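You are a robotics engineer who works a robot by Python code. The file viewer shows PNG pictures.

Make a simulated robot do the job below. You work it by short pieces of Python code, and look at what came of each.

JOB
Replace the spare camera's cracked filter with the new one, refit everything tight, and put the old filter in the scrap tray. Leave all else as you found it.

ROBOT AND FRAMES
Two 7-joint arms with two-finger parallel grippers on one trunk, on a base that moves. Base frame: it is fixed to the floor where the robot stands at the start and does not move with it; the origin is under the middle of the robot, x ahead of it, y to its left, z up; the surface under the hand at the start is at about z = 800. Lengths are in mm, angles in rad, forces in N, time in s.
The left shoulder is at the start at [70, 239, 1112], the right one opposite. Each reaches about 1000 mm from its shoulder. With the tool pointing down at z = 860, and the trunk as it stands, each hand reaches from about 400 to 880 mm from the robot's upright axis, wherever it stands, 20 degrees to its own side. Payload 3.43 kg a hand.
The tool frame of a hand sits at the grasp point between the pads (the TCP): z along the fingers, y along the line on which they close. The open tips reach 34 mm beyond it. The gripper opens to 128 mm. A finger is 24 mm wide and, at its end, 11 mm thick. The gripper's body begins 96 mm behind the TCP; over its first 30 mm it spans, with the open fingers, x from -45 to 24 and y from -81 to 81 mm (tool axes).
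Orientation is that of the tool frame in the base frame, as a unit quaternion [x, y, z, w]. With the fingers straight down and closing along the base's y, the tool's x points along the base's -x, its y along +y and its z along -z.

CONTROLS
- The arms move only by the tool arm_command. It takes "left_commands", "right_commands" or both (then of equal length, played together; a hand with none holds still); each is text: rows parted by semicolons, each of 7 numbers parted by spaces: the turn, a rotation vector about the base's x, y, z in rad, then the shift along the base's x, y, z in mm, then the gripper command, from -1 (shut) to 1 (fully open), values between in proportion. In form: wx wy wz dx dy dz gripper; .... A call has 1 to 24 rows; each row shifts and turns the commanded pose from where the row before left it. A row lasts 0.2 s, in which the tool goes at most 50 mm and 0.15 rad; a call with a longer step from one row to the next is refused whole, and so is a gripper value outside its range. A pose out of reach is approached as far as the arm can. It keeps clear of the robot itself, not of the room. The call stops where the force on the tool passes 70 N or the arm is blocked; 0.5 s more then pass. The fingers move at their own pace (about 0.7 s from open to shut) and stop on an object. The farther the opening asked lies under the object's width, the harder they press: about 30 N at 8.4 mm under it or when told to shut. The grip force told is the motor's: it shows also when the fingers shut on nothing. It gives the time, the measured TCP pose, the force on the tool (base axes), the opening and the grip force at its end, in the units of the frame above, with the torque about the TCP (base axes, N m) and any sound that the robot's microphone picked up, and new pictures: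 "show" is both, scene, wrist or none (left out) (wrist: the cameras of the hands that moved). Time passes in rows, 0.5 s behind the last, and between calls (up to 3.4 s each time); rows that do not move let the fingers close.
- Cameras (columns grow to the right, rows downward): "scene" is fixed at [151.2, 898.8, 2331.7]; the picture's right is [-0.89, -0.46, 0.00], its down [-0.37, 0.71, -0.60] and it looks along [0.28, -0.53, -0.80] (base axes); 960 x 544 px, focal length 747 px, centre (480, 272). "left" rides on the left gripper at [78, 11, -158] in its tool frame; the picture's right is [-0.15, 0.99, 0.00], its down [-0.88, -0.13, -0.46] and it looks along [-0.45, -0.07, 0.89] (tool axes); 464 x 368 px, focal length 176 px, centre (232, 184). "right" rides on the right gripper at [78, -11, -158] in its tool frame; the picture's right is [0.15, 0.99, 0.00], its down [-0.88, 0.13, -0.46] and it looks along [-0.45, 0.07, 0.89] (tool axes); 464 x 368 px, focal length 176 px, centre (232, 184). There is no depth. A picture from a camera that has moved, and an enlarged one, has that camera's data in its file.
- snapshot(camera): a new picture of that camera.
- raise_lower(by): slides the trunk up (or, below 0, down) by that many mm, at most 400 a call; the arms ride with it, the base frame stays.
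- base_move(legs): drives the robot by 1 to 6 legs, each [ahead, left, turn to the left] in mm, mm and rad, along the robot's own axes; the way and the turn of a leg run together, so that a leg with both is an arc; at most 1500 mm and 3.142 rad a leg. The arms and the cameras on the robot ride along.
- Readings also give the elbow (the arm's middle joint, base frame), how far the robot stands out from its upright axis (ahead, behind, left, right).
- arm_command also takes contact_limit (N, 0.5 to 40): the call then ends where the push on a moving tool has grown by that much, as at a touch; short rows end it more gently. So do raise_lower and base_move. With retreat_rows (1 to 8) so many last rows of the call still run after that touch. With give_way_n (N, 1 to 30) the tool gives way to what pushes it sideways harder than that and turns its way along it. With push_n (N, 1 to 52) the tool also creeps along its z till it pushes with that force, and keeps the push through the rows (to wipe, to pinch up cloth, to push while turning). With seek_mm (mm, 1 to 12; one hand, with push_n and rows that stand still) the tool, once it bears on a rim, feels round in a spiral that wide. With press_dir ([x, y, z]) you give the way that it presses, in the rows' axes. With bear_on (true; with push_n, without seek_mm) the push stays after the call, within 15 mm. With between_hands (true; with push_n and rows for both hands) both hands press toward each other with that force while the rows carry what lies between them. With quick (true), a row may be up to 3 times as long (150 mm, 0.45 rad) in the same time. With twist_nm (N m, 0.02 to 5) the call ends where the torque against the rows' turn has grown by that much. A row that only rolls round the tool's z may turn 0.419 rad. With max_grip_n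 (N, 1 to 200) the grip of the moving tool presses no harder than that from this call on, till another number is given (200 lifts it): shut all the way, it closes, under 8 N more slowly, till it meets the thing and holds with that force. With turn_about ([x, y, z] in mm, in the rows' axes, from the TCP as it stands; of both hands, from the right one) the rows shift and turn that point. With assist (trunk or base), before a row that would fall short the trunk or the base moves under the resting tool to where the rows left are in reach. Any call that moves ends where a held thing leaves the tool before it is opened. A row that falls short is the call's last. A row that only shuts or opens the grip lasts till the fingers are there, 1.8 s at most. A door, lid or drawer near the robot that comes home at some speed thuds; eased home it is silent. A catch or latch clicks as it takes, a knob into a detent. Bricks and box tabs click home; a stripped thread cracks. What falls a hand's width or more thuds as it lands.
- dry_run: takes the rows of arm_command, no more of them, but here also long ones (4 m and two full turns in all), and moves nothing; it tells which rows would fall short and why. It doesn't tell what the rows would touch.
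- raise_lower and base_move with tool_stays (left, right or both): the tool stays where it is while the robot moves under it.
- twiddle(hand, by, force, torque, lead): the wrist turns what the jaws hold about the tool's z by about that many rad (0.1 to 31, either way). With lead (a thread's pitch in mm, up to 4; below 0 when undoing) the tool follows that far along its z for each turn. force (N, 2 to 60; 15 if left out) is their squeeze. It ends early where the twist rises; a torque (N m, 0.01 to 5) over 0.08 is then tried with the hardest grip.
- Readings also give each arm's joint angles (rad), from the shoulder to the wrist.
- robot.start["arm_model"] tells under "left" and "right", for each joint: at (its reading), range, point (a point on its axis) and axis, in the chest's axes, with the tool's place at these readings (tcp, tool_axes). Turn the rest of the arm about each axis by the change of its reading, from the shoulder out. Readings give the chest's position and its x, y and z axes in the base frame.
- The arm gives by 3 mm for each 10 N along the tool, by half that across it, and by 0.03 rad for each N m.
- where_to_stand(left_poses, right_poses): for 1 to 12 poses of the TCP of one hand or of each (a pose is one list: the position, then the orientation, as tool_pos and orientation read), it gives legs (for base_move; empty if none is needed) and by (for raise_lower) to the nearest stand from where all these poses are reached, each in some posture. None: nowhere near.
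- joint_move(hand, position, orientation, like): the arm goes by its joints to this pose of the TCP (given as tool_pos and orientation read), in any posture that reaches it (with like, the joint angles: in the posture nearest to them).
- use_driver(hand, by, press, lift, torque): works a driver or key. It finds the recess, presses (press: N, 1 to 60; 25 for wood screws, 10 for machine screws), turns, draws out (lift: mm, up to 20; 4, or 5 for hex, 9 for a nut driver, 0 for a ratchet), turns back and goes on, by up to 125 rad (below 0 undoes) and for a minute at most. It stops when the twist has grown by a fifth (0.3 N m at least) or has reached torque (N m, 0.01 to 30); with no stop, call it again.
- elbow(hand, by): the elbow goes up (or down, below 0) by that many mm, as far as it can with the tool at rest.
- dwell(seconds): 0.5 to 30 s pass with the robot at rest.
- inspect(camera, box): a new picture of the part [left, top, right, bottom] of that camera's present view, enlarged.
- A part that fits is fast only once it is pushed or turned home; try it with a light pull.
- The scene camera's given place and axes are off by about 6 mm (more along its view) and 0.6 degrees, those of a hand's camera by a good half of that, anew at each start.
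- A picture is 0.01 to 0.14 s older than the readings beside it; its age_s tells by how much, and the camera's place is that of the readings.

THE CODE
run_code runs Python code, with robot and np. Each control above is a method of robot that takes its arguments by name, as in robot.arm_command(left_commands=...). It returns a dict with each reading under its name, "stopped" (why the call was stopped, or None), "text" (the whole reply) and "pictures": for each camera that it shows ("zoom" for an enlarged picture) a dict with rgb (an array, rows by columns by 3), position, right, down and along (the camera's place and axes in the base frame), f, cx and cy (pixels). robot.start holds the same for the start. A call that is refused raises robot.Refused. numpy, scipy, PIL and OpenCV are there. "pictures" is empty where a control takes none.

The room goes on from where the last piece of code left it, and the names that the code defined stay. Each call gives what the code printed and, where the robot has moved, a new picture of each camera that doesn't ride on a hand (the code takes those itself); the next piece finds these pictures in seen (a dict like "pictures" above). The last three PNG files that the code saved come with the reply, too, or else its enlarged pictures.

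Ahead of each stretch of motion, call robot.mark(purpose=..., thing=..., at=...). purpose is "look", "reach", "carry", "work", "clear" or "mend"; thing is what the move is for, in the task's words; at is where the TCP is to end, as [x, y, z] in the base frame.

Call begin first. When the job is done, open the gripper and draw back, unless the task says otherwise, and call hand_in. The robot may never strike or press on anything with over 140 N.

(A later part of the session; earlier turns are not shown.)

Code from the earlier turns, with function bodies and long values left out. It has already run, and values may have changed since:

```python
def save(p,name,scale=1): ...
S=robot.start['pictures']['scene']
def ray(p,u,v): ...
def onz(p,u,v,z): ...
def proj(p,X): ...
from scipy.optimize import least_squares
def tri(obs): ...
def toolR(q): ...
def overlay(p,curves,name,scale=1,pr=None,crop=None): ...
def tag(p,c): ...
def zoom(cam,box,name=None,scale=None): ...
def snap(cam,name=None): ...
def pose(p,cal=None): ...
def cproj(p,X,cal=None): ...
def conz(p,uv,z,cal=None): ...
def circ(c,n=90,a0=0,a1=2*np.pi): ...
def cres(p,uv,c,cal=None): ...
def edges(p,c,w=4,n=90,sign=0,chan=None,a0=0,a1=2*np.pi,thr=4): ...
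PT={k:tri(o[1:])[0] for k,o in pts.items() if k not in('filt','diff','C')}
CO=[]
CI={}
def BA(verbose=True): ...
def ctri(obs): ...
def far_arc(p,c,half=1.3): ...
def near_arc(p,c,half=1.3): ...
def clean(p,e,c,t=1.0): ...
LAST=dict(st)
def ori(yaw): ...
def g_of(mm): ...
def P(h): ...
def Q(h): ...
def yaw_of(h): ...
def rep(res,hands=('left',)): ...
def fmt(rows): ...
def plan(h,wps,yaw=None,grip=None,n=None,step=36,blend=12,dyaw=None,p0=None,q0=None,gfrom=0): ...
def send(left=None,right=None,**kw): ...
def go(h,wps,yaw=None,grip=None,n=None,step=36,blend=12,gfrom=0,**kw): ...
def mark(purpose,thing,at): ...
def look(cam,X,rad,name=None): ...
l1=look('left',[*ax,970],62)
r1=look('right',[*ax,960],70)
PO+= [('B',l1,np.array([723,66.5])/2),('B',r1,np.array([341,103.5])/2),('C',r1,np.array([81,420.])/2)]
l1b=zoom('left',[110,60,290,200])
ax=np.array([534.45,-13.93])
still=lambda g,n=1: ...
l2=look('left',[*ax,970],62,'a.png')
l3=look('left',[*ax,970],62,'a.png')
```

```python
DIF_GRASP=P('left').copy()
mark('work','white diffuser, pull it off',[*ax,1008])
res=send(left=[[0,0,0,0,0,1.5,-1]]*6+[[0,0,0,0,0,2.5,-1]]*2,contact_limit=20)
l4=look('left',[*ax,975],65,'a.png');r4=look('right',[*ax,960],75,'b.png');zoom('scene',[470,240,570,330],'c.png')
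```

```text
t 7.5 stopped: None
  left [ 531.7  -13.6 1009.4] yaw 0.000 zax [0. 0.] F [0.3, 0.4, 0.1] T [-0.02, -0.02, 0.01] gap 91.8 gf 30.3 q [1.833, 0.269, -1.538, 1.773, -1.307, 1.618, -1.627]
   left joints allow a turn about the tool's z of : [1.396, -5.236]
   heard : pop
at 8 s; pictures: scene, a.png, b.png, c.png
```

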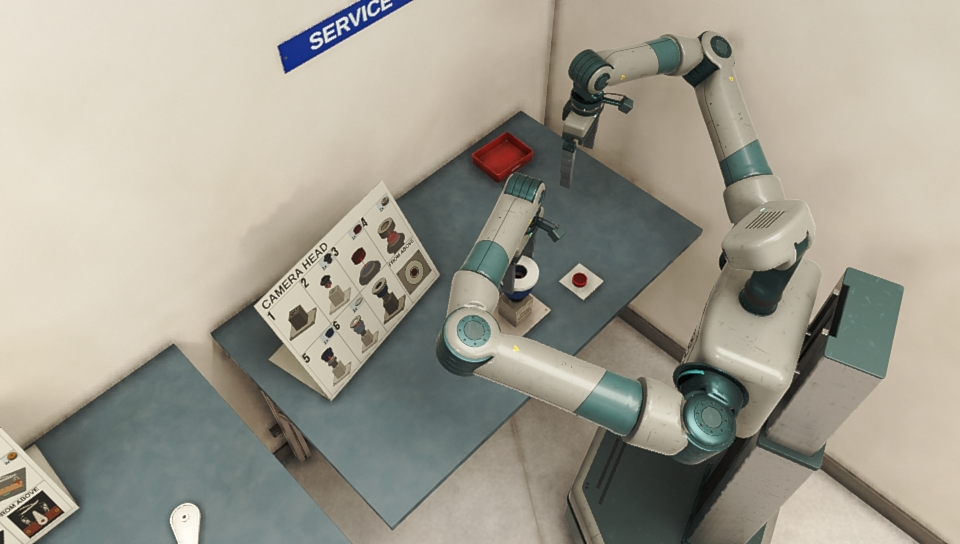

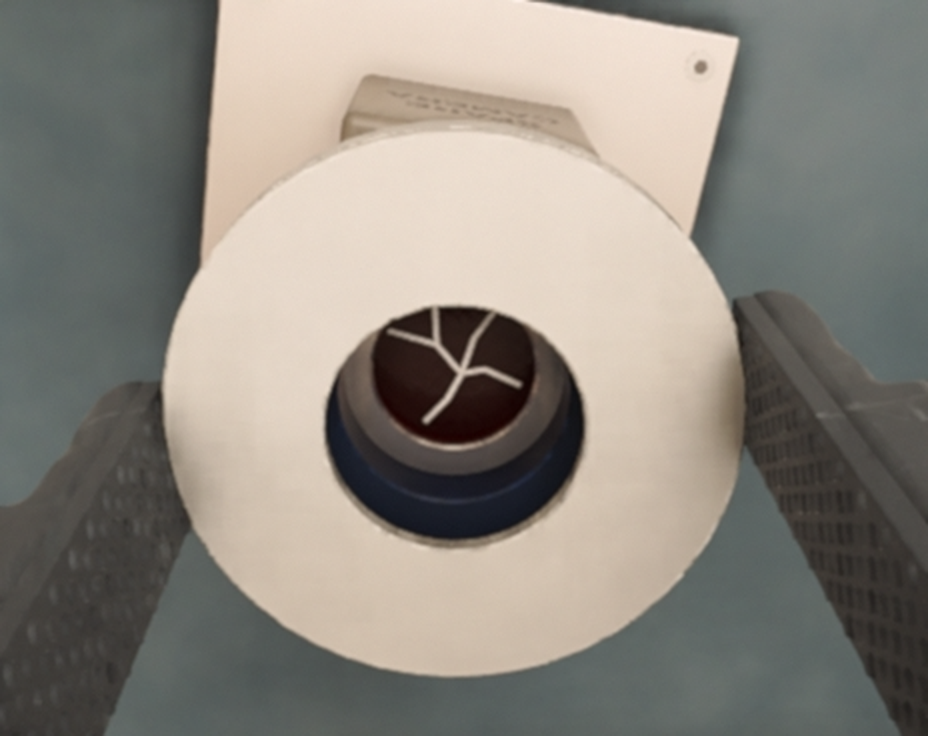

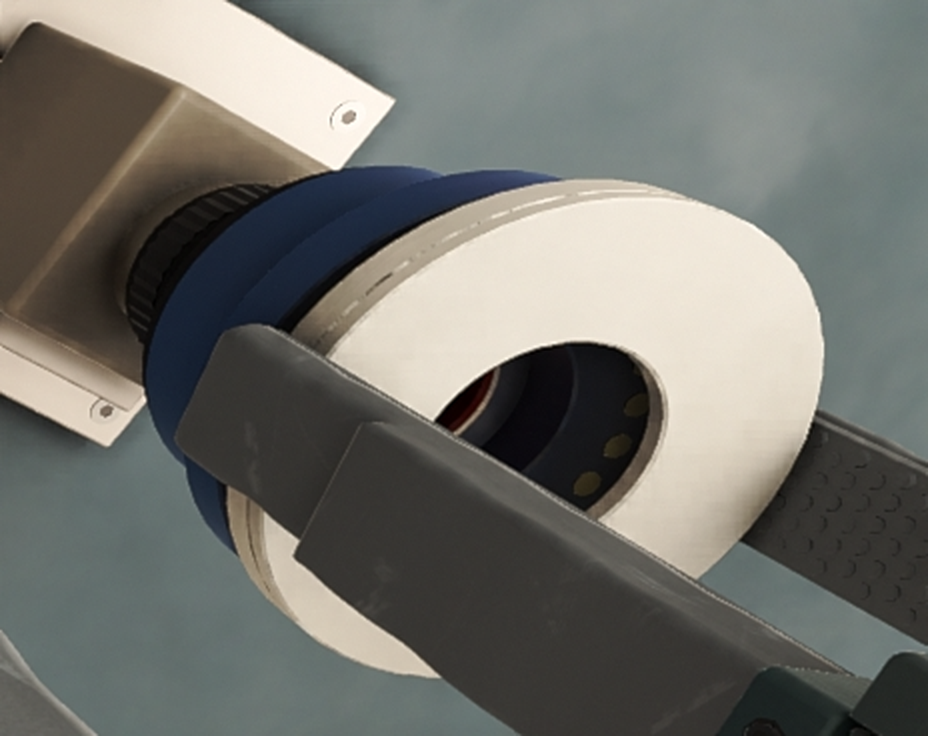

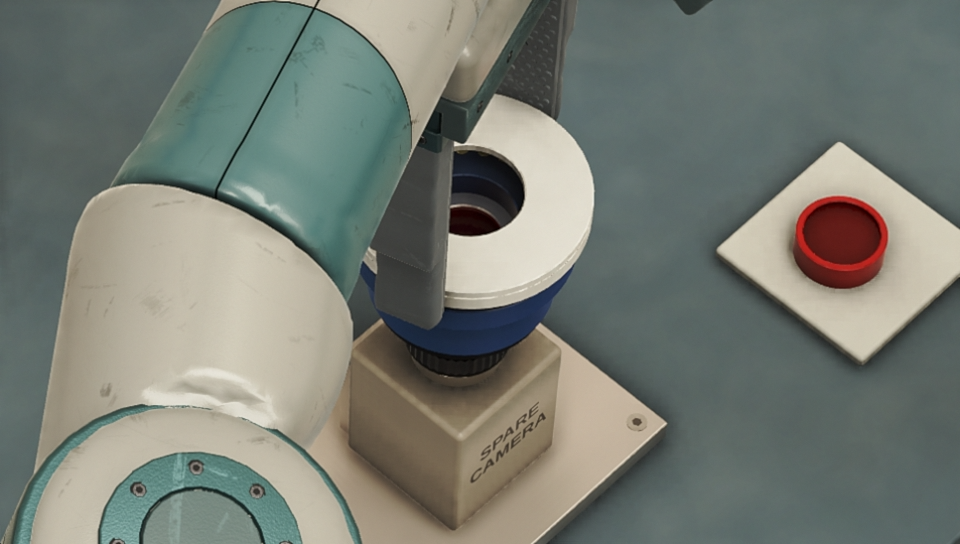

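```python
for n,uv in dict(t2=(702,231),t3=(393,527),card1=(332,400),card3=(439,275)).items(): print(n,conz(S,uv,800))
LOG=[]
_send=send
def send(left=None,right=None,**kw):
    b={h:P(h) for h in('left','right')}
    res=_send(left=left,right=right,**kw)
    for h,rows in(('left',left),('right',right)):
        if rows is not None:
            d=np.array(rows)[:,3:6].sum(0);LOG.append((h,b[h],d,P(h),res['stopped']));print('   miss',h,P(h)-b[h]-d)
    return res
DIF_T=np.array([630,170.])
mark('carry','white diffuser, to the table',[*DIF_T,835.5])
go('left',[[536,-8,1025],[600,140,1010],[*DIF_T,900],[*DIF_T,843]],yaw=0,blend=18)
send(left=[[0,0,0,0,0,-1.5,-1]]*8,contact_limit=3)
l5=look('left',[*DIF_T,810],70,'a.png');look('scene',[*DIF_T,810],90,'b.png');r5=look('right',[*ax,950],70,'c.png')
```

```text
t2 [ 206.88 -476.82  800.  ]
t3 [537.51 558.92 800.  ]
card1 [806.36 376.73 800.  ]
card3 [758.04 -37.45 800.  ]
t 10.8 stopped: None
  left [630.5 170.9 844.2] yaw 0.000 zax [4. 0.] F [0.0, 0.1, -0.8] T [-0.01, 0.0, 0.01] gap 91.8 gf 30.2 q [1.597, 0.599, -1.679, 1.695, -1.569, 1.471, -2.047]
   left joints allow a turn about the tool's z of : [0.873, -5.061]
   miss left [0.5 0.9 1.2]
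t 13.1 stopped: stopped in row 8 (left hand): the force on the tool changed by as much as was asked; the commanded pose now lies on the row's line, as far along as the tool got
  left [631.2 170.3 833.8] yaw 0.000 zax [4. 0.] F [-0.6, 0.5, -0.7] T [0.02, 0.0, -0.03] gap 91.8 gf 30.1 q [1.583, 0.595, -1.682, 1.691, -1.581, 1.461, -2.044]
   left joints allow a turn about the tool's z of : [0.873, -5.061]
   stopped in row 8 (left hand) : the force on the tool changed by as much as was asked; the commanded pose now lies on the row's line, as far along as the tool got
   miss left [ 0.7 -0.6  1.6]
at 13 s; pictures: scene, a.png, b.png, c.png
```

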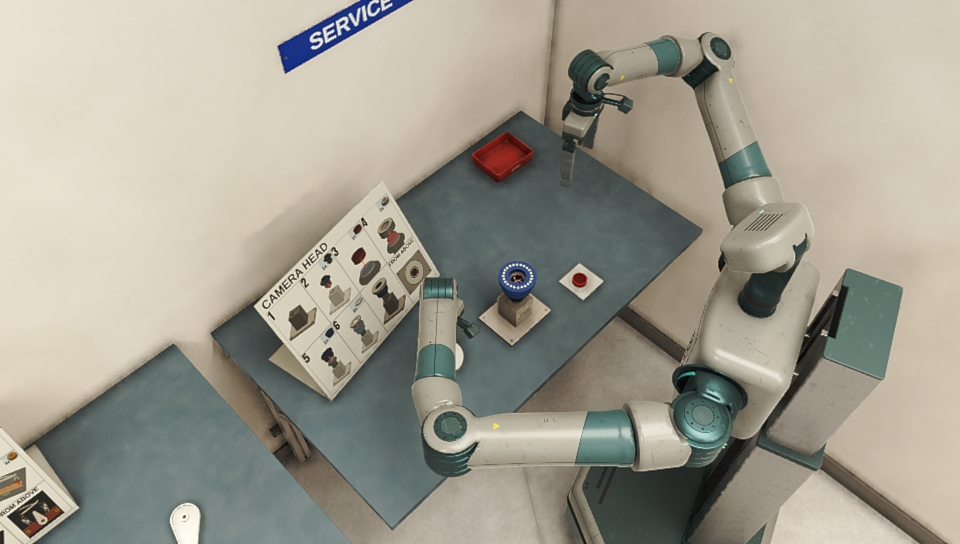

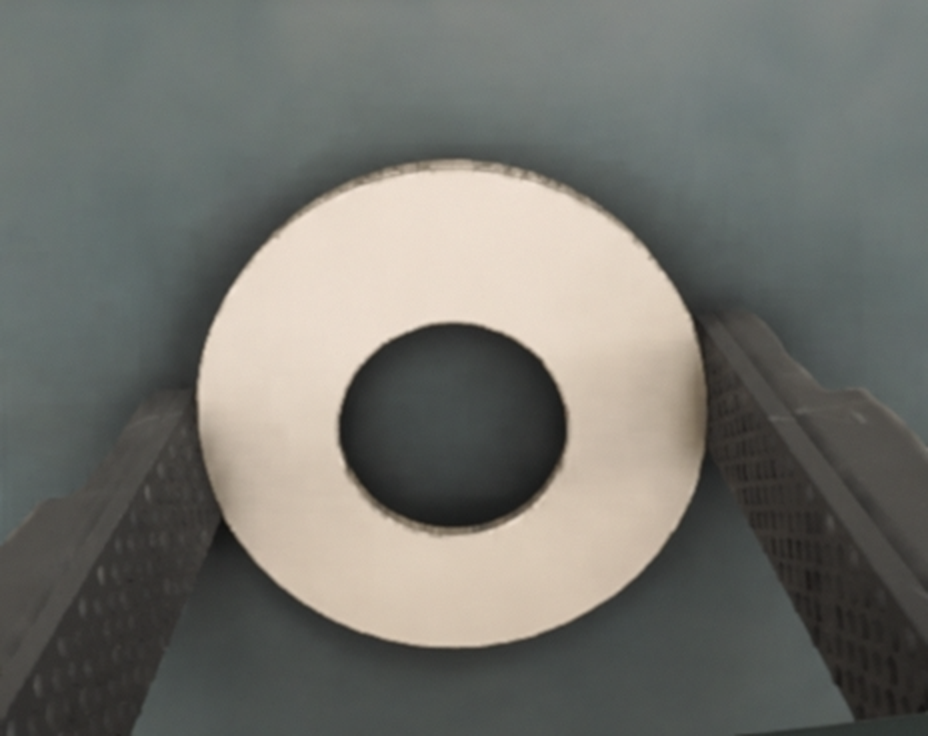

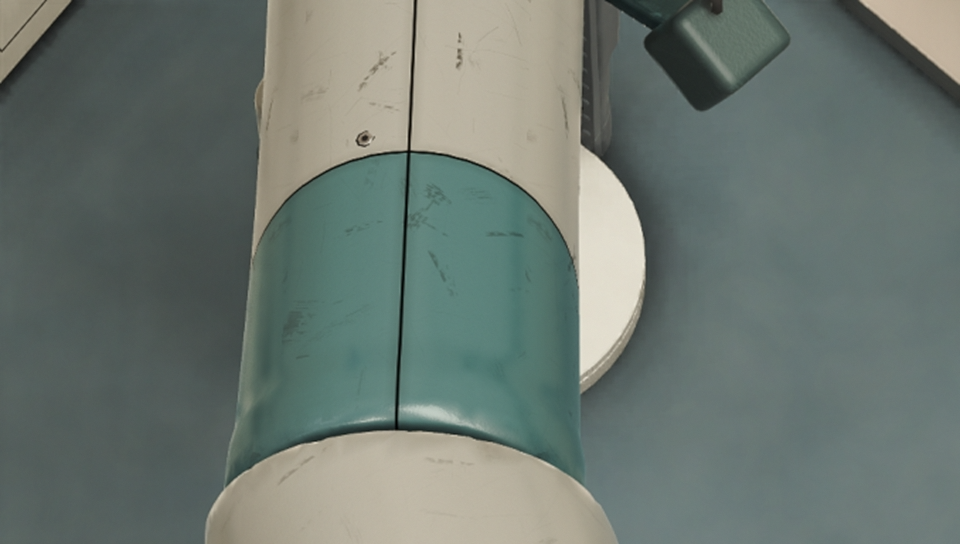

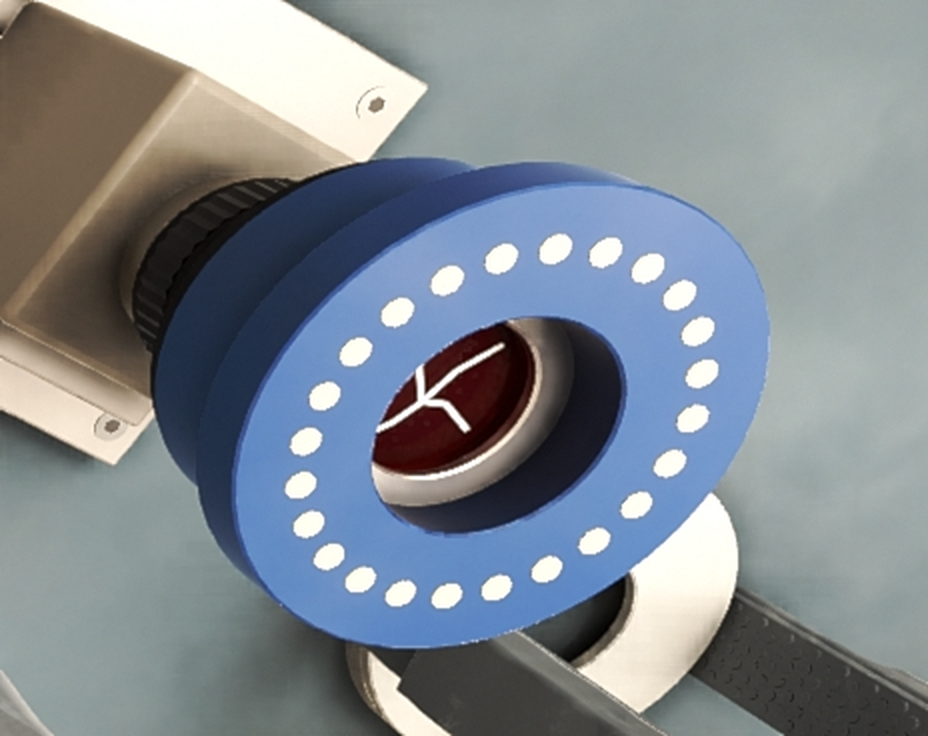

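```python
DIF_PUT=P('left').copy()
mark('clear','white diffuser',[*DIF_PUT[:2],870])
send(left=still(g_of(103)))
mark('reach','blue ring light',[*ax,982])
go('left',[[*DIF_PUT[:2],890],[605,135,1020],[*ax,1040],[*ax,1008]],yaw=0,blend=14)
s6=look('scene',[*ax,950],70,'b.png');l6=look('left',[*ax,965],60)
overlay(l6,[circ([*ax,966.6,43],60),circ([*ax,966.6,20],40)],'a.png',2,cproj)
```

```text
t 13.7 stopped: None
  left [632.2 168.5 834.9] yaw -0.000 zax [2. 2.] F [-0.1, -0.2, -1.2] T [-0.03, -0.06, -0.02] gap 102.8 gf 0.0 q [1.583, 0.592, -1.682, 1.686, -1.58, 1.463, -2.047]
   left_mean force : [0.0, 0.36, -0.21]
   right_mean force : [0.4, -0.07, 0.07]
   left joints allow a turn about the tool's z of : [0.873, -5.061]
   miss left [ 1.  -1.8  1.1]
t 17.3 stopped: None
  left [ 533.9  -10.6 1008.2] yaw -0.000 zax [2. 2.] F [-0.3, -0.2, -0.4] T [-0.01, 0.01, 0.01] gap 102.8 gf 0.0 q [1.848, 0.272, -1.55, 1.772, -1.297, 1.611, -1.634]
   left joints allow a turn about the tool's z of : [1.396, -5.411]
   miss left [-0.55  3.33  0.2 ]
at 17 s; pictures: scene, b.png, a.png
```

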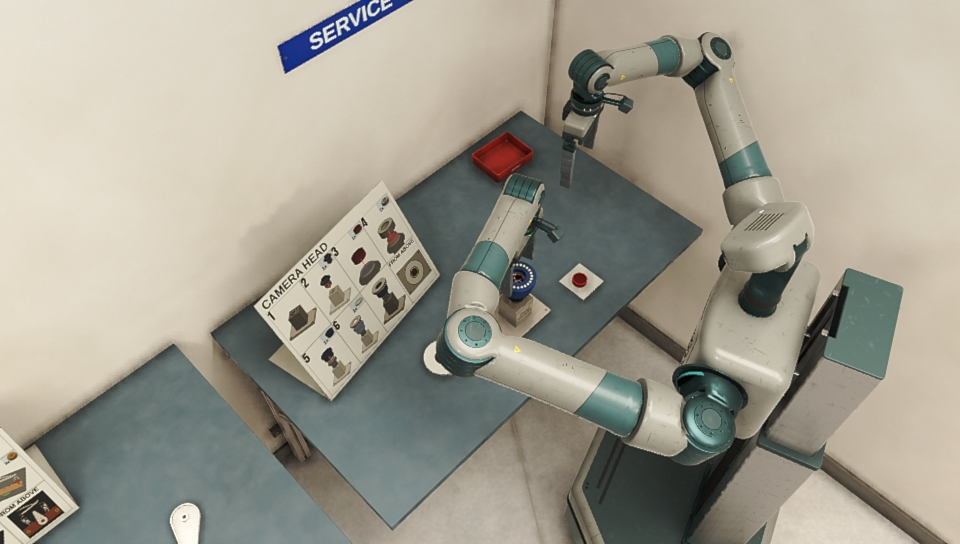

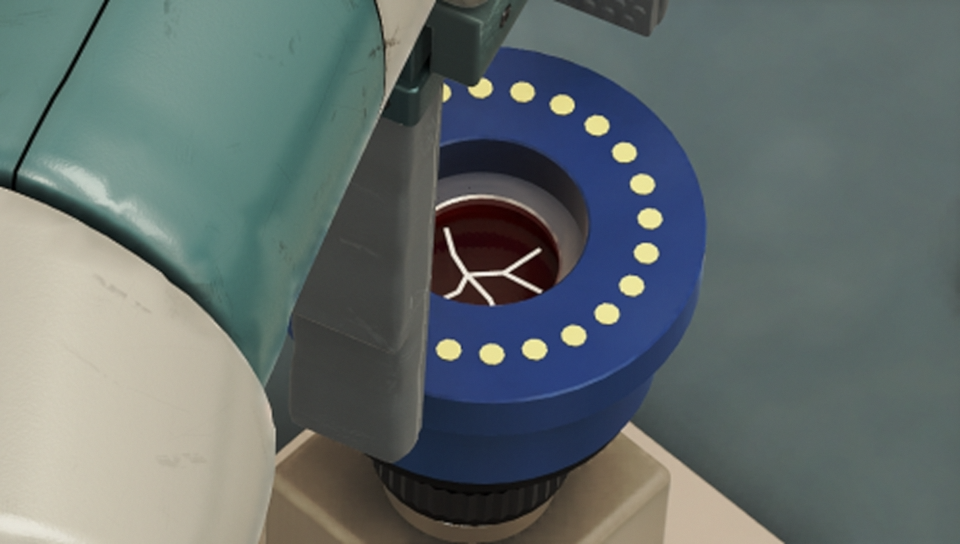

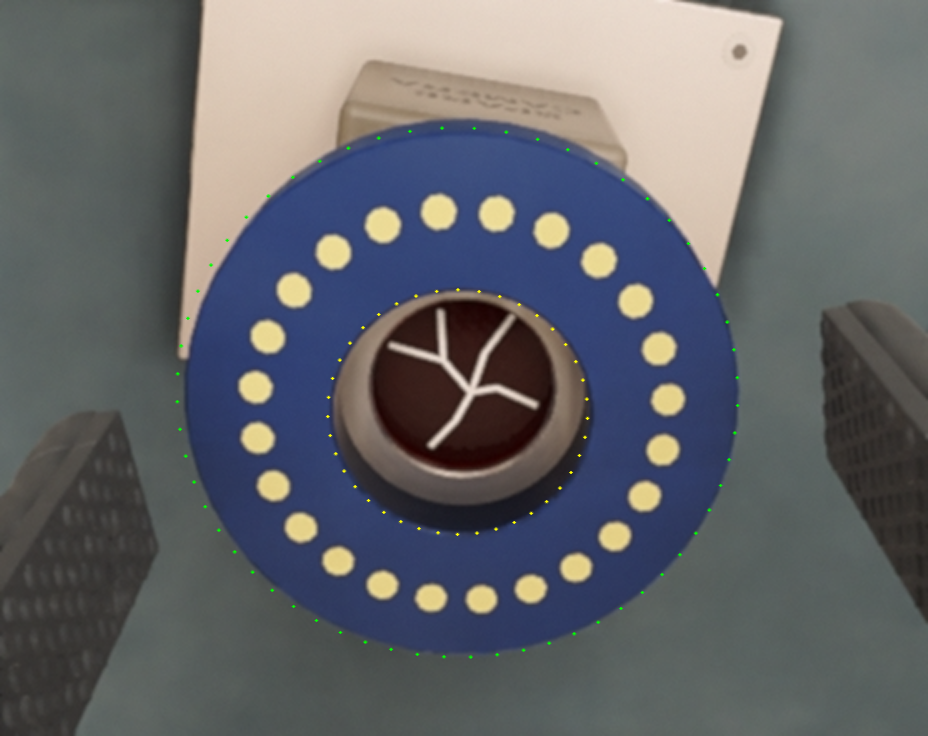

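```python
sn=robot.snapshot(camera='left');print(sn.keys(),sn['text']);print(sn['pictures']['left']['position'],l6['position'])
def fitc(p,c,w=4,n=90,fix='z',**kw):
    c=np.array(c,float)
    for it in range(3):
        e=edges(p,c,w if it==0 else min(w,2.5),n,**kw)
        if fix=='z': mk=lambda x:np.array([x[0],x[1],c[2],x[2]]);x0=[c[0],c[1],c[3]]
        elif fix=='r': mk=lambda x:np.array([x[0],x[1],x[2],c[3]]);x0=c[:3]
        else: mk=lambda x:np.array([x[0],x[1],c[2],c[3]]);x0=c[:2]
        s=least_squares(lambda x:cres(p,e,mk(x)),x0,loss='cauchy',f_scale=.4);c=mk(s.x)
    return c,round(float(np.median(np.abs(s.fun))),2),len(e)
l7=look('left',[*ax,965],60)
for p in (l6,l7): print(fitc(p,[*ax,966.6,42.5],5,chan=[-1,0,1],sign=-1,thr=2,**far_arc(p,ax,1.8)))
print(fitc(r5,[*ax,966.6,42.5],5,chan=[-1,0,1],sign=-1,thr=2,**far_arc(r5,ax,1.5)))
print(fitc(l2,CI['dif_in'],sign=1),fitc(l3,CI['dif_in'],sign=1),fitc(l4,CI['dif_in']+[-1.6,0,15.2,0],sign=1),fitc(l5,[632.2,170,809.2,20.8],sign=1))
```

```text
dict_keys(['stopped', 'text', 'taken', 'pictures']) taken
[ 455.5   -0.5 1166.9] [ 455.5   -0.5 1166.9]
(array([534.56, -13.28, 966.6 ,  42.36]), 0.1, 90)
(array([534.57, -13.28, 966.6 ,  42.35]), 0.11, 90)
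(array([533.54, -17.49, 966.6 ,  42.54]), 0.17, 90)
(array([534.7 , -13.72, 969.56,  20.77]), 0.2, 90) (array([535.33, -12.76, 969.56,  20.87]), 0.2, 90) (array([532.47, -14.07, 984.76,  20.61]), 0.2, 90) (array([631.43, 169.88, 809.2 ,  20.7 ]), 0.2, 90)
at 17 s; pictures: 071_zoom.png
```

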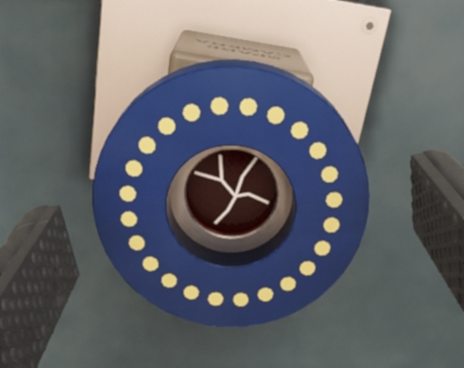

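```python
go('left',[[534.9,-13.6,982]],yaw=0,grip=g_of(97),step=14)
l8=look('left',[*ax,963],60)
c=fitc(l8,[*ax,963.6,43],5,chan=[-1,0,1],sign=-1,thr=2,**far_arc(l8,ax,1.3));print(c,c[0][:2]-P('left')[:2])
off=c[0][:2]-P('left')[:2]
if np.abs(off).max()<2:
    send(left=[[0,0,0,*off,0,g_of(97)]]+still(-1,1))
    l9=look('left',[*ax,963],60,'a.png')
    c=fitc(l9,[*ax,963.6,43],5,chan=[-1,0,1],sign=-1,thr=2,**far_arc(l9,ax,1.2));print(c,c[0][:2]-P('left')[:2])
```

```text
t 18.3 stopped: None
  left [533.9 -14.2 982.2] yaw -0.000 zax [ -2. -10.] F [0.7, 0.7, -0.4] T [0.0, -0.01, -0.01] gap 96.6 gf 0.2 q [1.808, 0.271, -1.566, 1.784, -1.333, 1.581, -1.625]
   left joints allow a turn about the tool's z of : [1.396, -5.236]
   miss left [-1.  -0.6  0.2]
(array([535.34, -13.71, 963.6 ,  42.97]), 0.11, 90) [1.44 0.49]
t 19.5 stopped: None
  left [535.7 -13.6 980.8] yaw -0.002 zax [-4. -2.] F [-2.2, 0.9, 0.5] T [-0.06, -0.04, 0.0] gap 85.0 gf 29.6 q [1.808, 0.269, -1.567, 1.778, -1.333, 1.585, -1.628]
   left joints allow a turn about the tool's z of : [1.396, -5.236]
   miss left [ 0.36  0.11 -1.4 ]
(array([534.24, -13.92, 963.6 ,  43.02]), 0.1, 90) [-1.46 -0.32]
at 20 s; pictures: scene, a.png
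```

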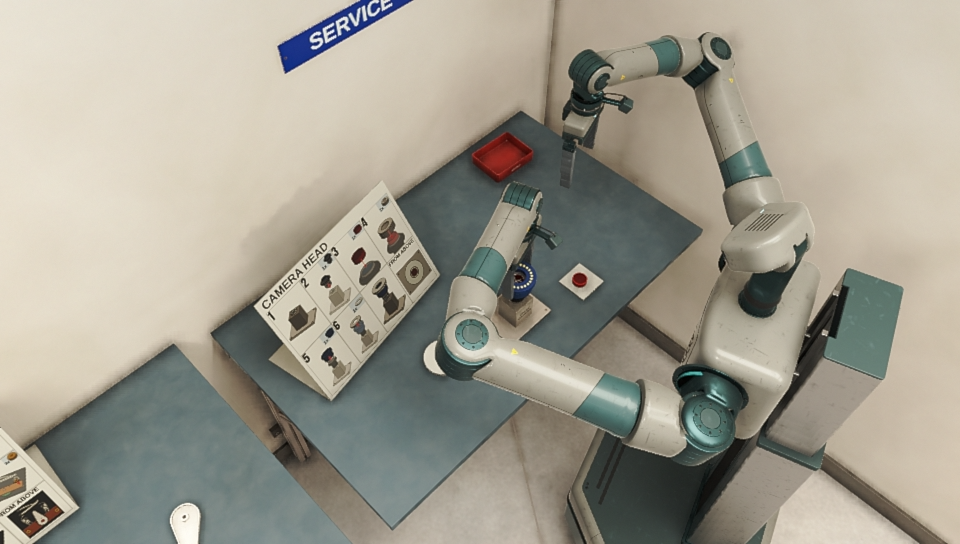

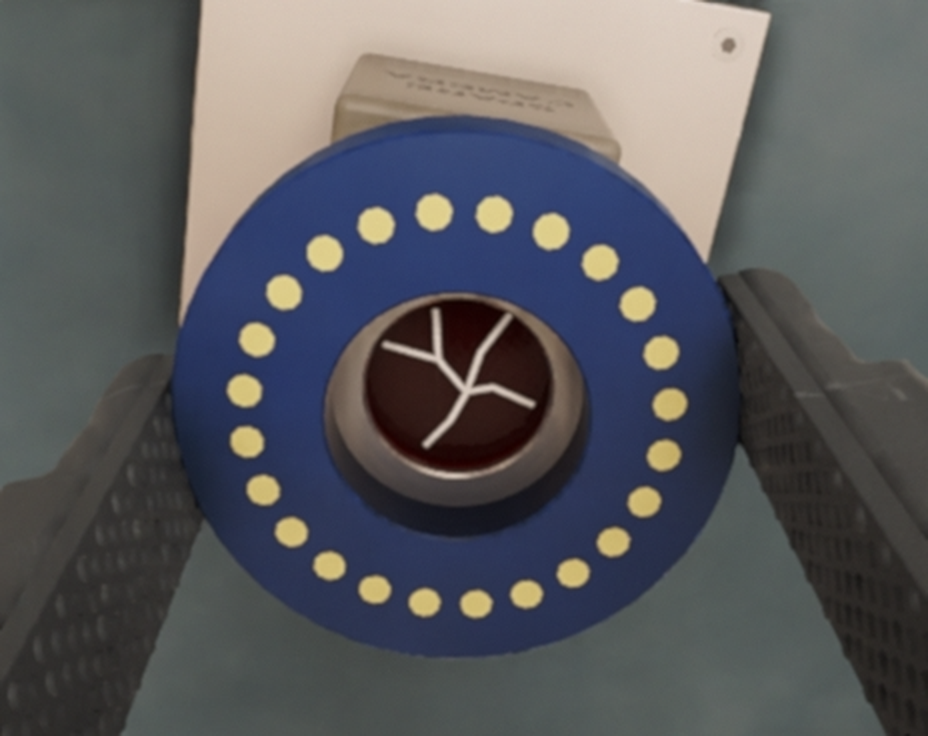

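```python
RL_GRASP=P('left').copy()
mark('work','blue ring light, take it off',[*ax,995])
res=send(left=[[0,0,0,0,0,1.5,-1]]*6+[[0,0,0,0,0,2.5,-1]]*2,contact_limit=20)
l10=look('left',[*ax,965],65,'a.png');r10=look('right',[*ax,950],75,'b.png');zoom('scene',[470,240,570,330],'c.png')
```

```text
t 21.5 stopped: None
  left [535.3 -14.8 992.6] yaw -0.000 zax [-4. -2.] F [-1.8, 2.3, -2.8] T [0.05, 0.1, 0.03] gap 85.0 gf 30.2 q [1.824, 0.265, -1.557, 1.768, -1.318, 1.6, -1.634]
   left joints allow a turn about the tool's z of : [1.396, -5.236]
   heard : pop
   miss left [-0.4 -1.2 -2.2]
at 22 s; pictures: scene, a.png, b.png, c.png
```

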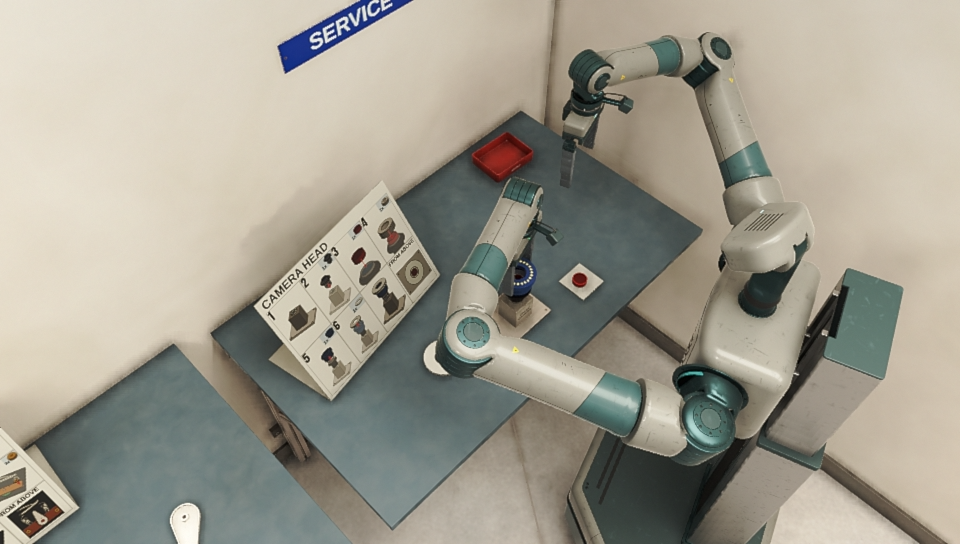

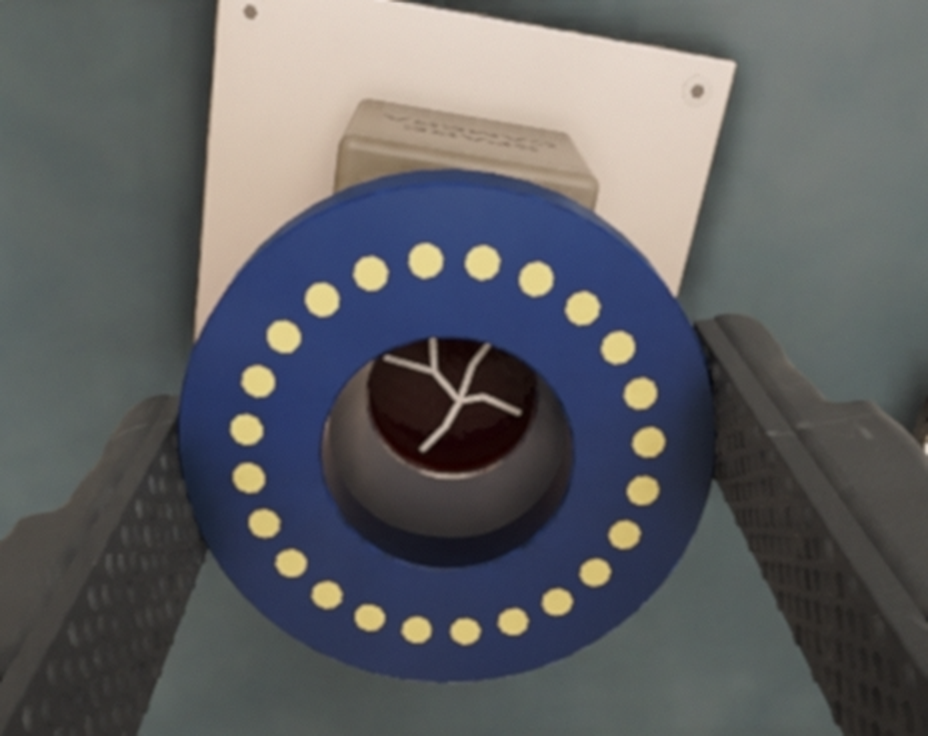

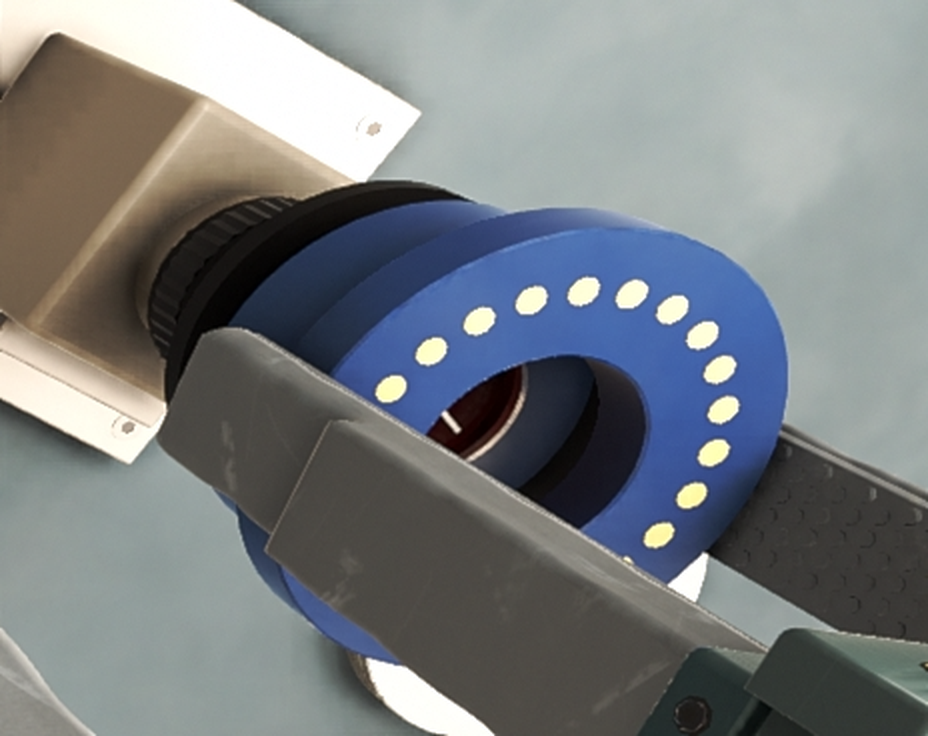

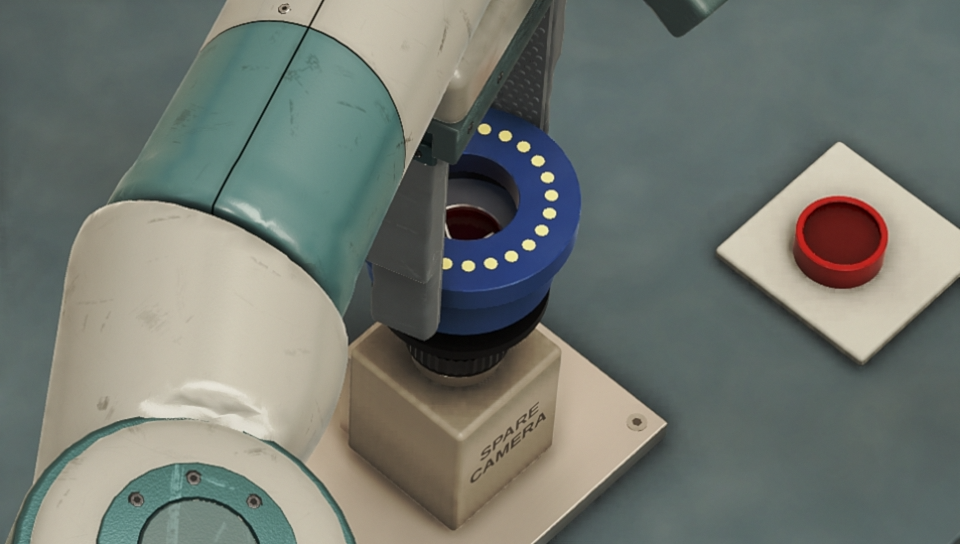

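```python
RL_T=np.array([512,170.])
mark('carry','blue ring light, to the table',[*RL_T,853])
p=P('left')
send(left=[[0,0,0,-.3,.4,5,-1]]+[[0,0,0,0,0,5,-1]]*3,contact_limit=12)
if LAST['stopped'] is None:
    p=P('left')
    rows=plan('left',[[p[0],p[1]+4,1035],[515,140,1020],[*RL_T,920],[*RL_T,861]],blend=16)
    for r_ in rows: r_[0]+=0.004/len(rows); r_[1]+=-0.0024/len(rows)
    send(left=rows)
    send(left=[[0,0,0,0,0,-1.5,-1]]*9,contact_limit=3)
l11=look('left',[*RL_T,835],65,'a.png');s11=look('scene',[*ax,940],60,'b.png');r11=look('right',[*ax,940],55,'c.png')
```

```text
t 22.8 stopped: None
  left [ 534.9  -15.7 1013.7] yaw -0.002 zax [ 2. -2.] F [0.1, 0.6, -1.4] T [0.01, -0.02, -0.01] gap 85.0 gf 29.8 q [1.848, 0.262, -1.534, 1.752, -1.292, 1.625, -1.641]
   left joints allow a turn about the tool's z of : [1.396, -5.411]
   miss left [-0.1 -1.3  1.1]
t 25.9 stopped: None
  left [513.  171.9 863.9] yaw 0.000 zax [ 2. -4.] F [0.9, 0.7, -1.1] T [0.0, -0.02, -0.01] gap 85.0 gf 30.5 q [1.632, 0.721, -1.662, 2.107, -1.56, 1.499, -1.759]
   left joints allow a turn about the tool's z of : [1.222, -4.712]
   miss left [1.  1.9 2.9]
t 28.2 stopped: stopped in row 9 (left hand): the force on the tool changed by as much as was asked; the commanded pose now lies on the row's line, as far along as the tool got
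  left [511.2 171.4 853.2] yaw 0.000 zax [ 2. -4.] F [0.4, -0.3, 0.4] T [-0.03, -0.03, 0.01] gap 85.0 gf 30.1 q [1.614, 0.717, -1.669, 2.105, -1.581, 1.491, -1.754]
   left joints allow a turn about the tool's z of : [1.222, -4.712]
   stopped in row 9 (left hand) : the force on the tool changed by as much as was asked; the commanded pose now lies on the row's line, as far along as the tool got
   miss left [-1.8 -0.5  2.8]
at 28 s; pictures: scene, a.png, b.png, c.png
```

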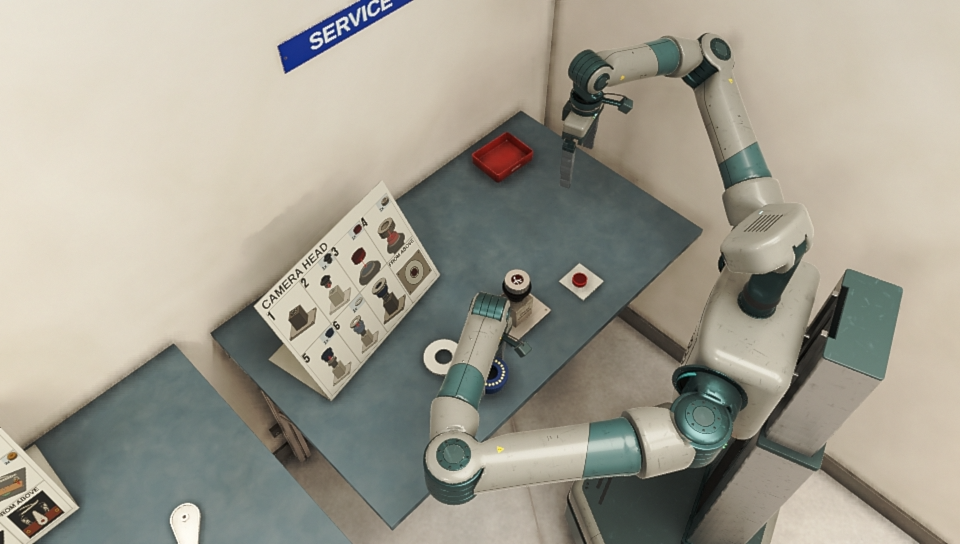

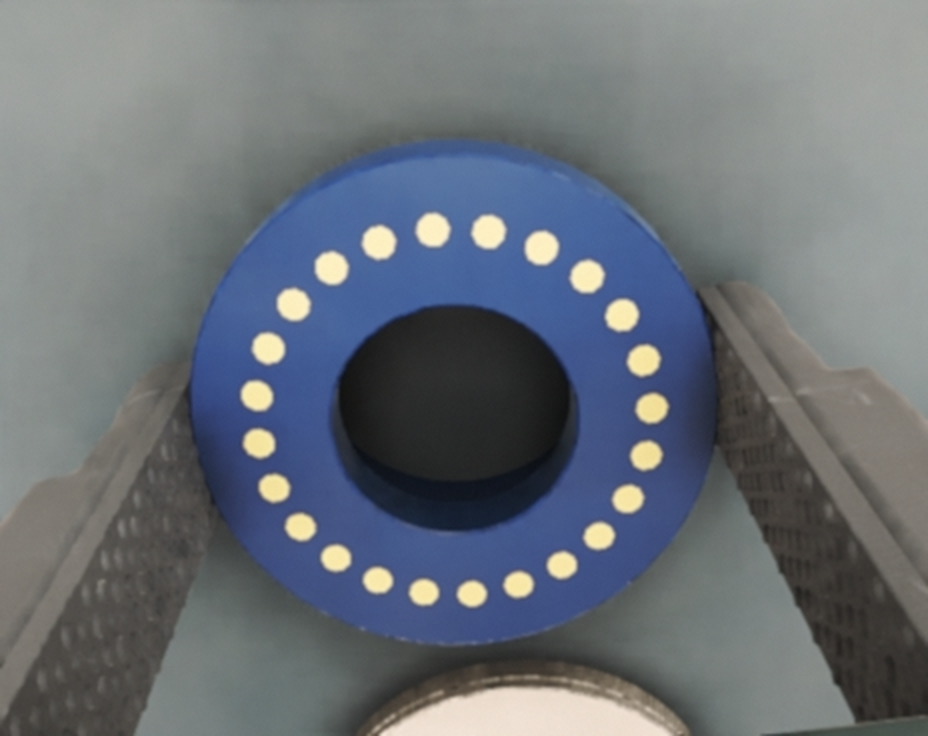

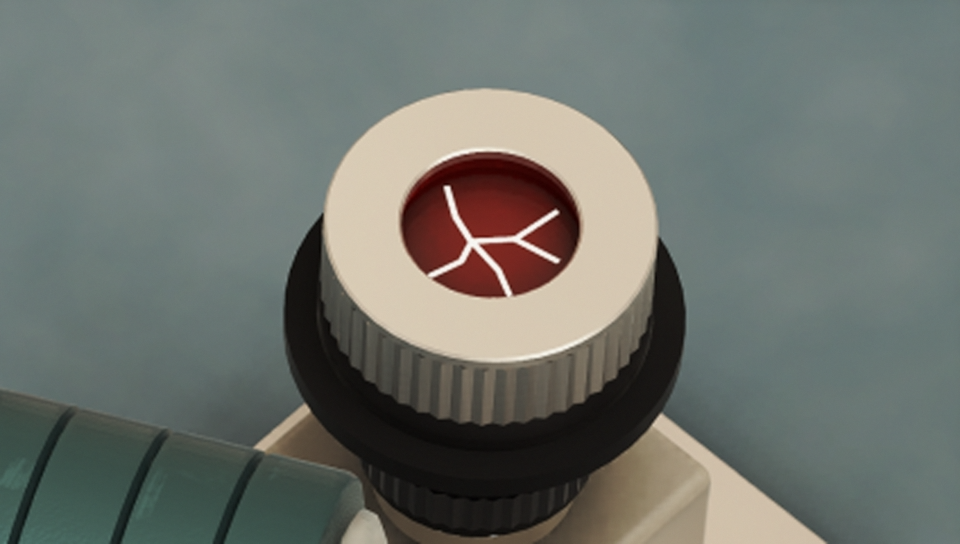

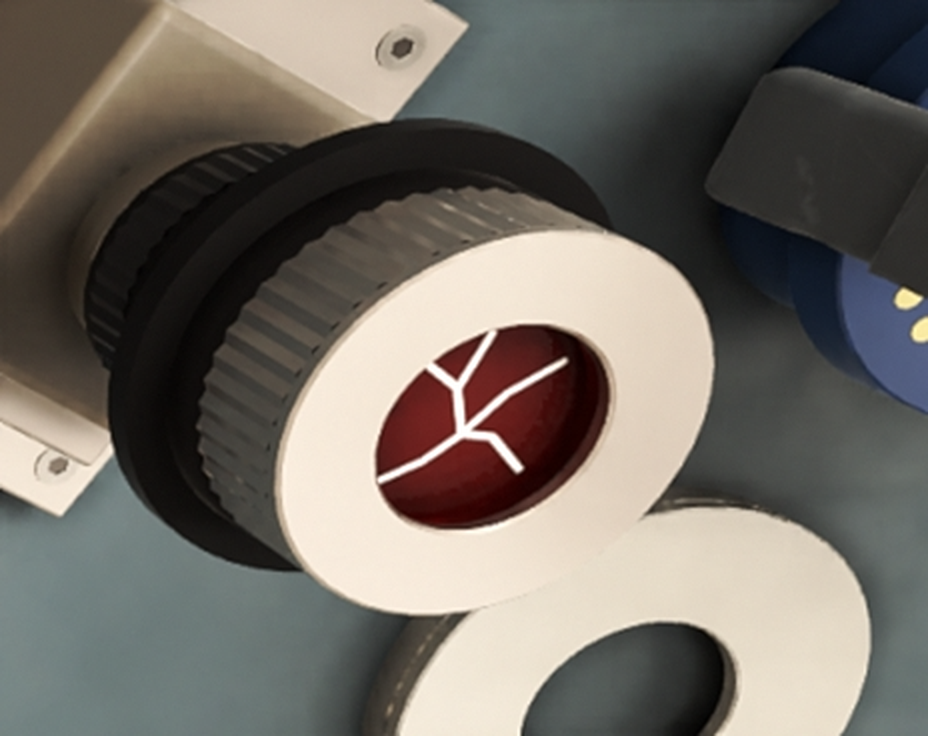

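```python
def fitz(p,z,rad,w=5,n=90,free_r=True,axy=None,**kw):
    axy=ax if axy is None else axy
    c=np.array([*axy,z,rad],float)
    for it in range(3):
        e=edges(p,c,w if it==0 else min(w,2.5),n,**kw)
        mk=(lambda x:np.array([*axy,x[0],x[1]])) if free_r else (lambda x:np.array([*axy,x[0],rad]))
        s=least_squares(lambda x:cres(p,e,mk(x)),c[2:] if free_r else c[2:3],loss='cauchy',f_scale=.5);c=mk(s.x)
    return c,round(float(np.median(np.abs(s.fun))),2),len(e)
SB=[477,258,557,303]
s_ring0=zoom('scene',SB)
for p in (s11,s_ring0,r11):
    print(p['cam'],fitz(p,952,27.7,8,sign=-1,**far_arc(p,ax,1.5)),fitz(p,928,34,8,sign=1,thr=2,**(dict(a0=2.6,a1=4.1) if p['cam']=='scene' else dict(a0=2.0,a1=3.0)),free_r=False))
cs=lambda p:[circ([*ax,952,28],60),circ([*ax,934,28],30,**near_arc(p,ax,1.5)),circ([*ax,928,34],60,**near_arc(p,ax,2.2))]
def bright(p): 
    q=dict(p);q['rgb']=(255*(p['rgb']/255.)**.55).astype(np.uint8);return q
overlay(bright(s11),cs(s11),'a.png',1,cproj);overlay(bright(r11),cs(r11),'b.png',2,cproj)
```

```text
scene (array([534.45, -13.93, 952.55,  27.64]), 0.31, 90) (array([534.45, -13.93, 926.01,  34.  ]), 0.79, 77)
scene (array([534.45, -13.93, 952.59,  27.62]), 0.1, 90) (array([534.45, -13.93, 926.36,  34.  ]), 0.3, 79)
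right (array([534.45, -13.93, 950.89,  27.41]), 0.42, 73) (array([534.45, -13.93, 923.31,  34.  ]), 0.9, 63)
at 28 s; pictures: a.png, b.png
```

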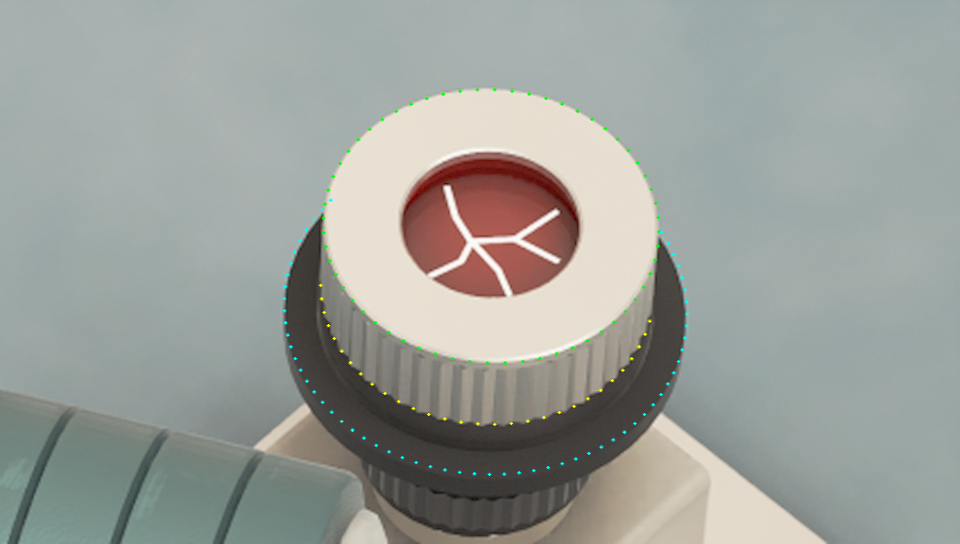

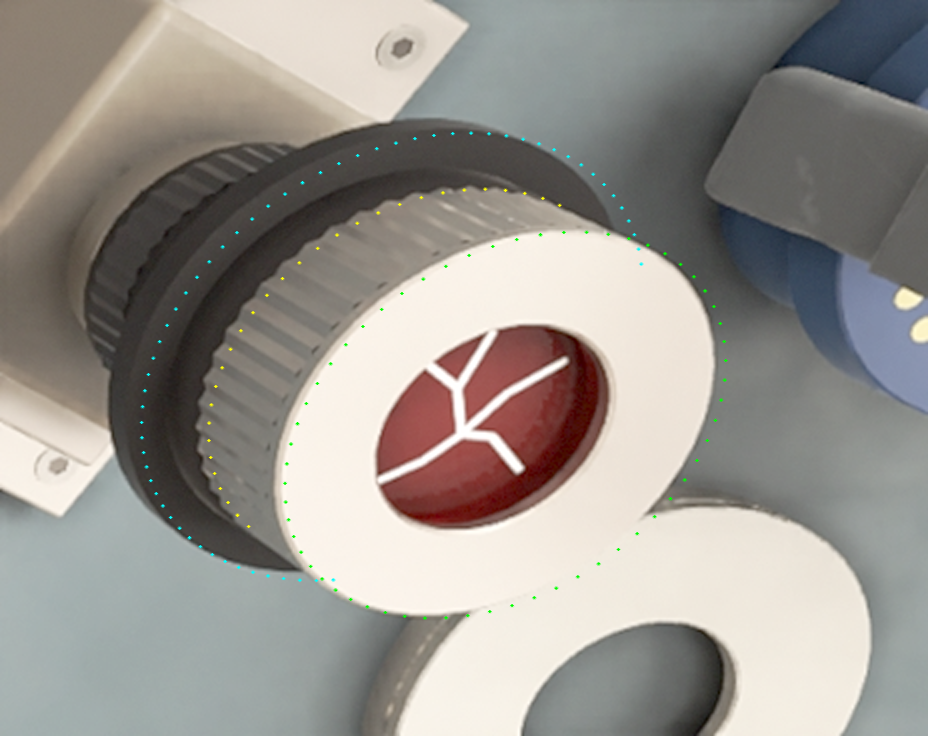

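```python
RL_PUT=P('left').copy()
NOM={'left':np.array([512.95,172.3,853.2]),'right':np.array([514.2,-284,1114.8])}
YAW={'left':0.0,'right':0.0}
_send2=send
def send(left=None,right=None,**kw):
    res=_send2(left=left,right=right,**kw)
    for h,rows in(('left',left),('right',right)):
        if rows is not None:
            a=np.array(rows,float).sum(0);NOM[h]=NOM[h]+a[3:6];YAW[h]+=a[2]
            if res['stopped'] or 'push_n' in kw: NOM[h][2]=P(h)[2]
            print('   nom',NOM[h],'yaw',round(YAW[h],3),'err',P(h)-NOM[h])
    return res
def nplan(h,wps,yaw=None,grip=None,**kw):
    return plan(h,wps,yaw,grip,p0=NOM[h],q0=ori(YAW[h]),**kw)
def ngo(h,wps,yaw=None,grip=None,n=None,step=36,blend=12,gfrom=0,**kw):
    return send(**{h:nplan(h,wps,yaw,grip,n=n,step=step,blend=blend,gfrom=gfrom)},**kw)
RL_NOM=NOM['left'].copy()
mark('clear','blue ring light',[*RL_PUT[:2],900])
send(left=still(g_of(97)))
mark('reach','knurled retaining ring',[*ax,971])
ngo('left',[[*RL_NOM[:2],910],[518,125,1005],[*ax,1025],[*ax,995]],yaw=-0.9,grip=g_of(70),gfrom=5,blend=14)
l12=look('left',[*ax,950],45,'a.png')
c=fitc(l12,[*ax,952,27.6],8,sign=-1,thr=2,**far_arc(l12,ax,1.9));print(c,c[0][:2]-P('left')[:2])
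```

```text
t 28.9 stopped: None
  left [512.4 170.8 853.2] yaw 0.000 zax [ 0. -4.] F [-0.4, -0.1, 1.1] T [-0.02, -0.02, 0.0] gap 96.9 gf 0.0 q [1.614, 0.714, -1.667, 2.103, -1.581, 1.491, -1.754]
   left_mean force : [0.07, -0.05, -0.16]
   right_mean force : [0.15, 0.18, -0.14]
   left joints allow a turn about the tool's z of : [1.222, -4.712]
   miss left [ 1.2 -0.6  0. ]
   nom [512.95 172.3  853.2 ] yaw 0.0 err [-0.55 -1.5   0.  ]
t 32.2 stopped: None
  left [535.9 -16.1 995.3] yaw -0.900 zax [ 1.8  -0.87] F [-0.5, 0.0, 0.1] T [0.03, 0.04, -0.02] gap 69.8 gf 0.0 q [1.78, 0.262, -1.506, 1.77, -1.353, 1.642, -2.517]
   left joints allow a turn about the tool's z of : [0.524, -6.283]
   miss left [ 2.   -0.67  0.3 ]
   nom [534.45 -13.93 995.  ] yaw -0.9 err [ 1.45 -2.17  0.3 ]
(array([534.66, -15.42, 952.  ,  27.86]), 0.21, 90) [-1.24  0.68]
at 32 s; pictures: scene, a.png
```

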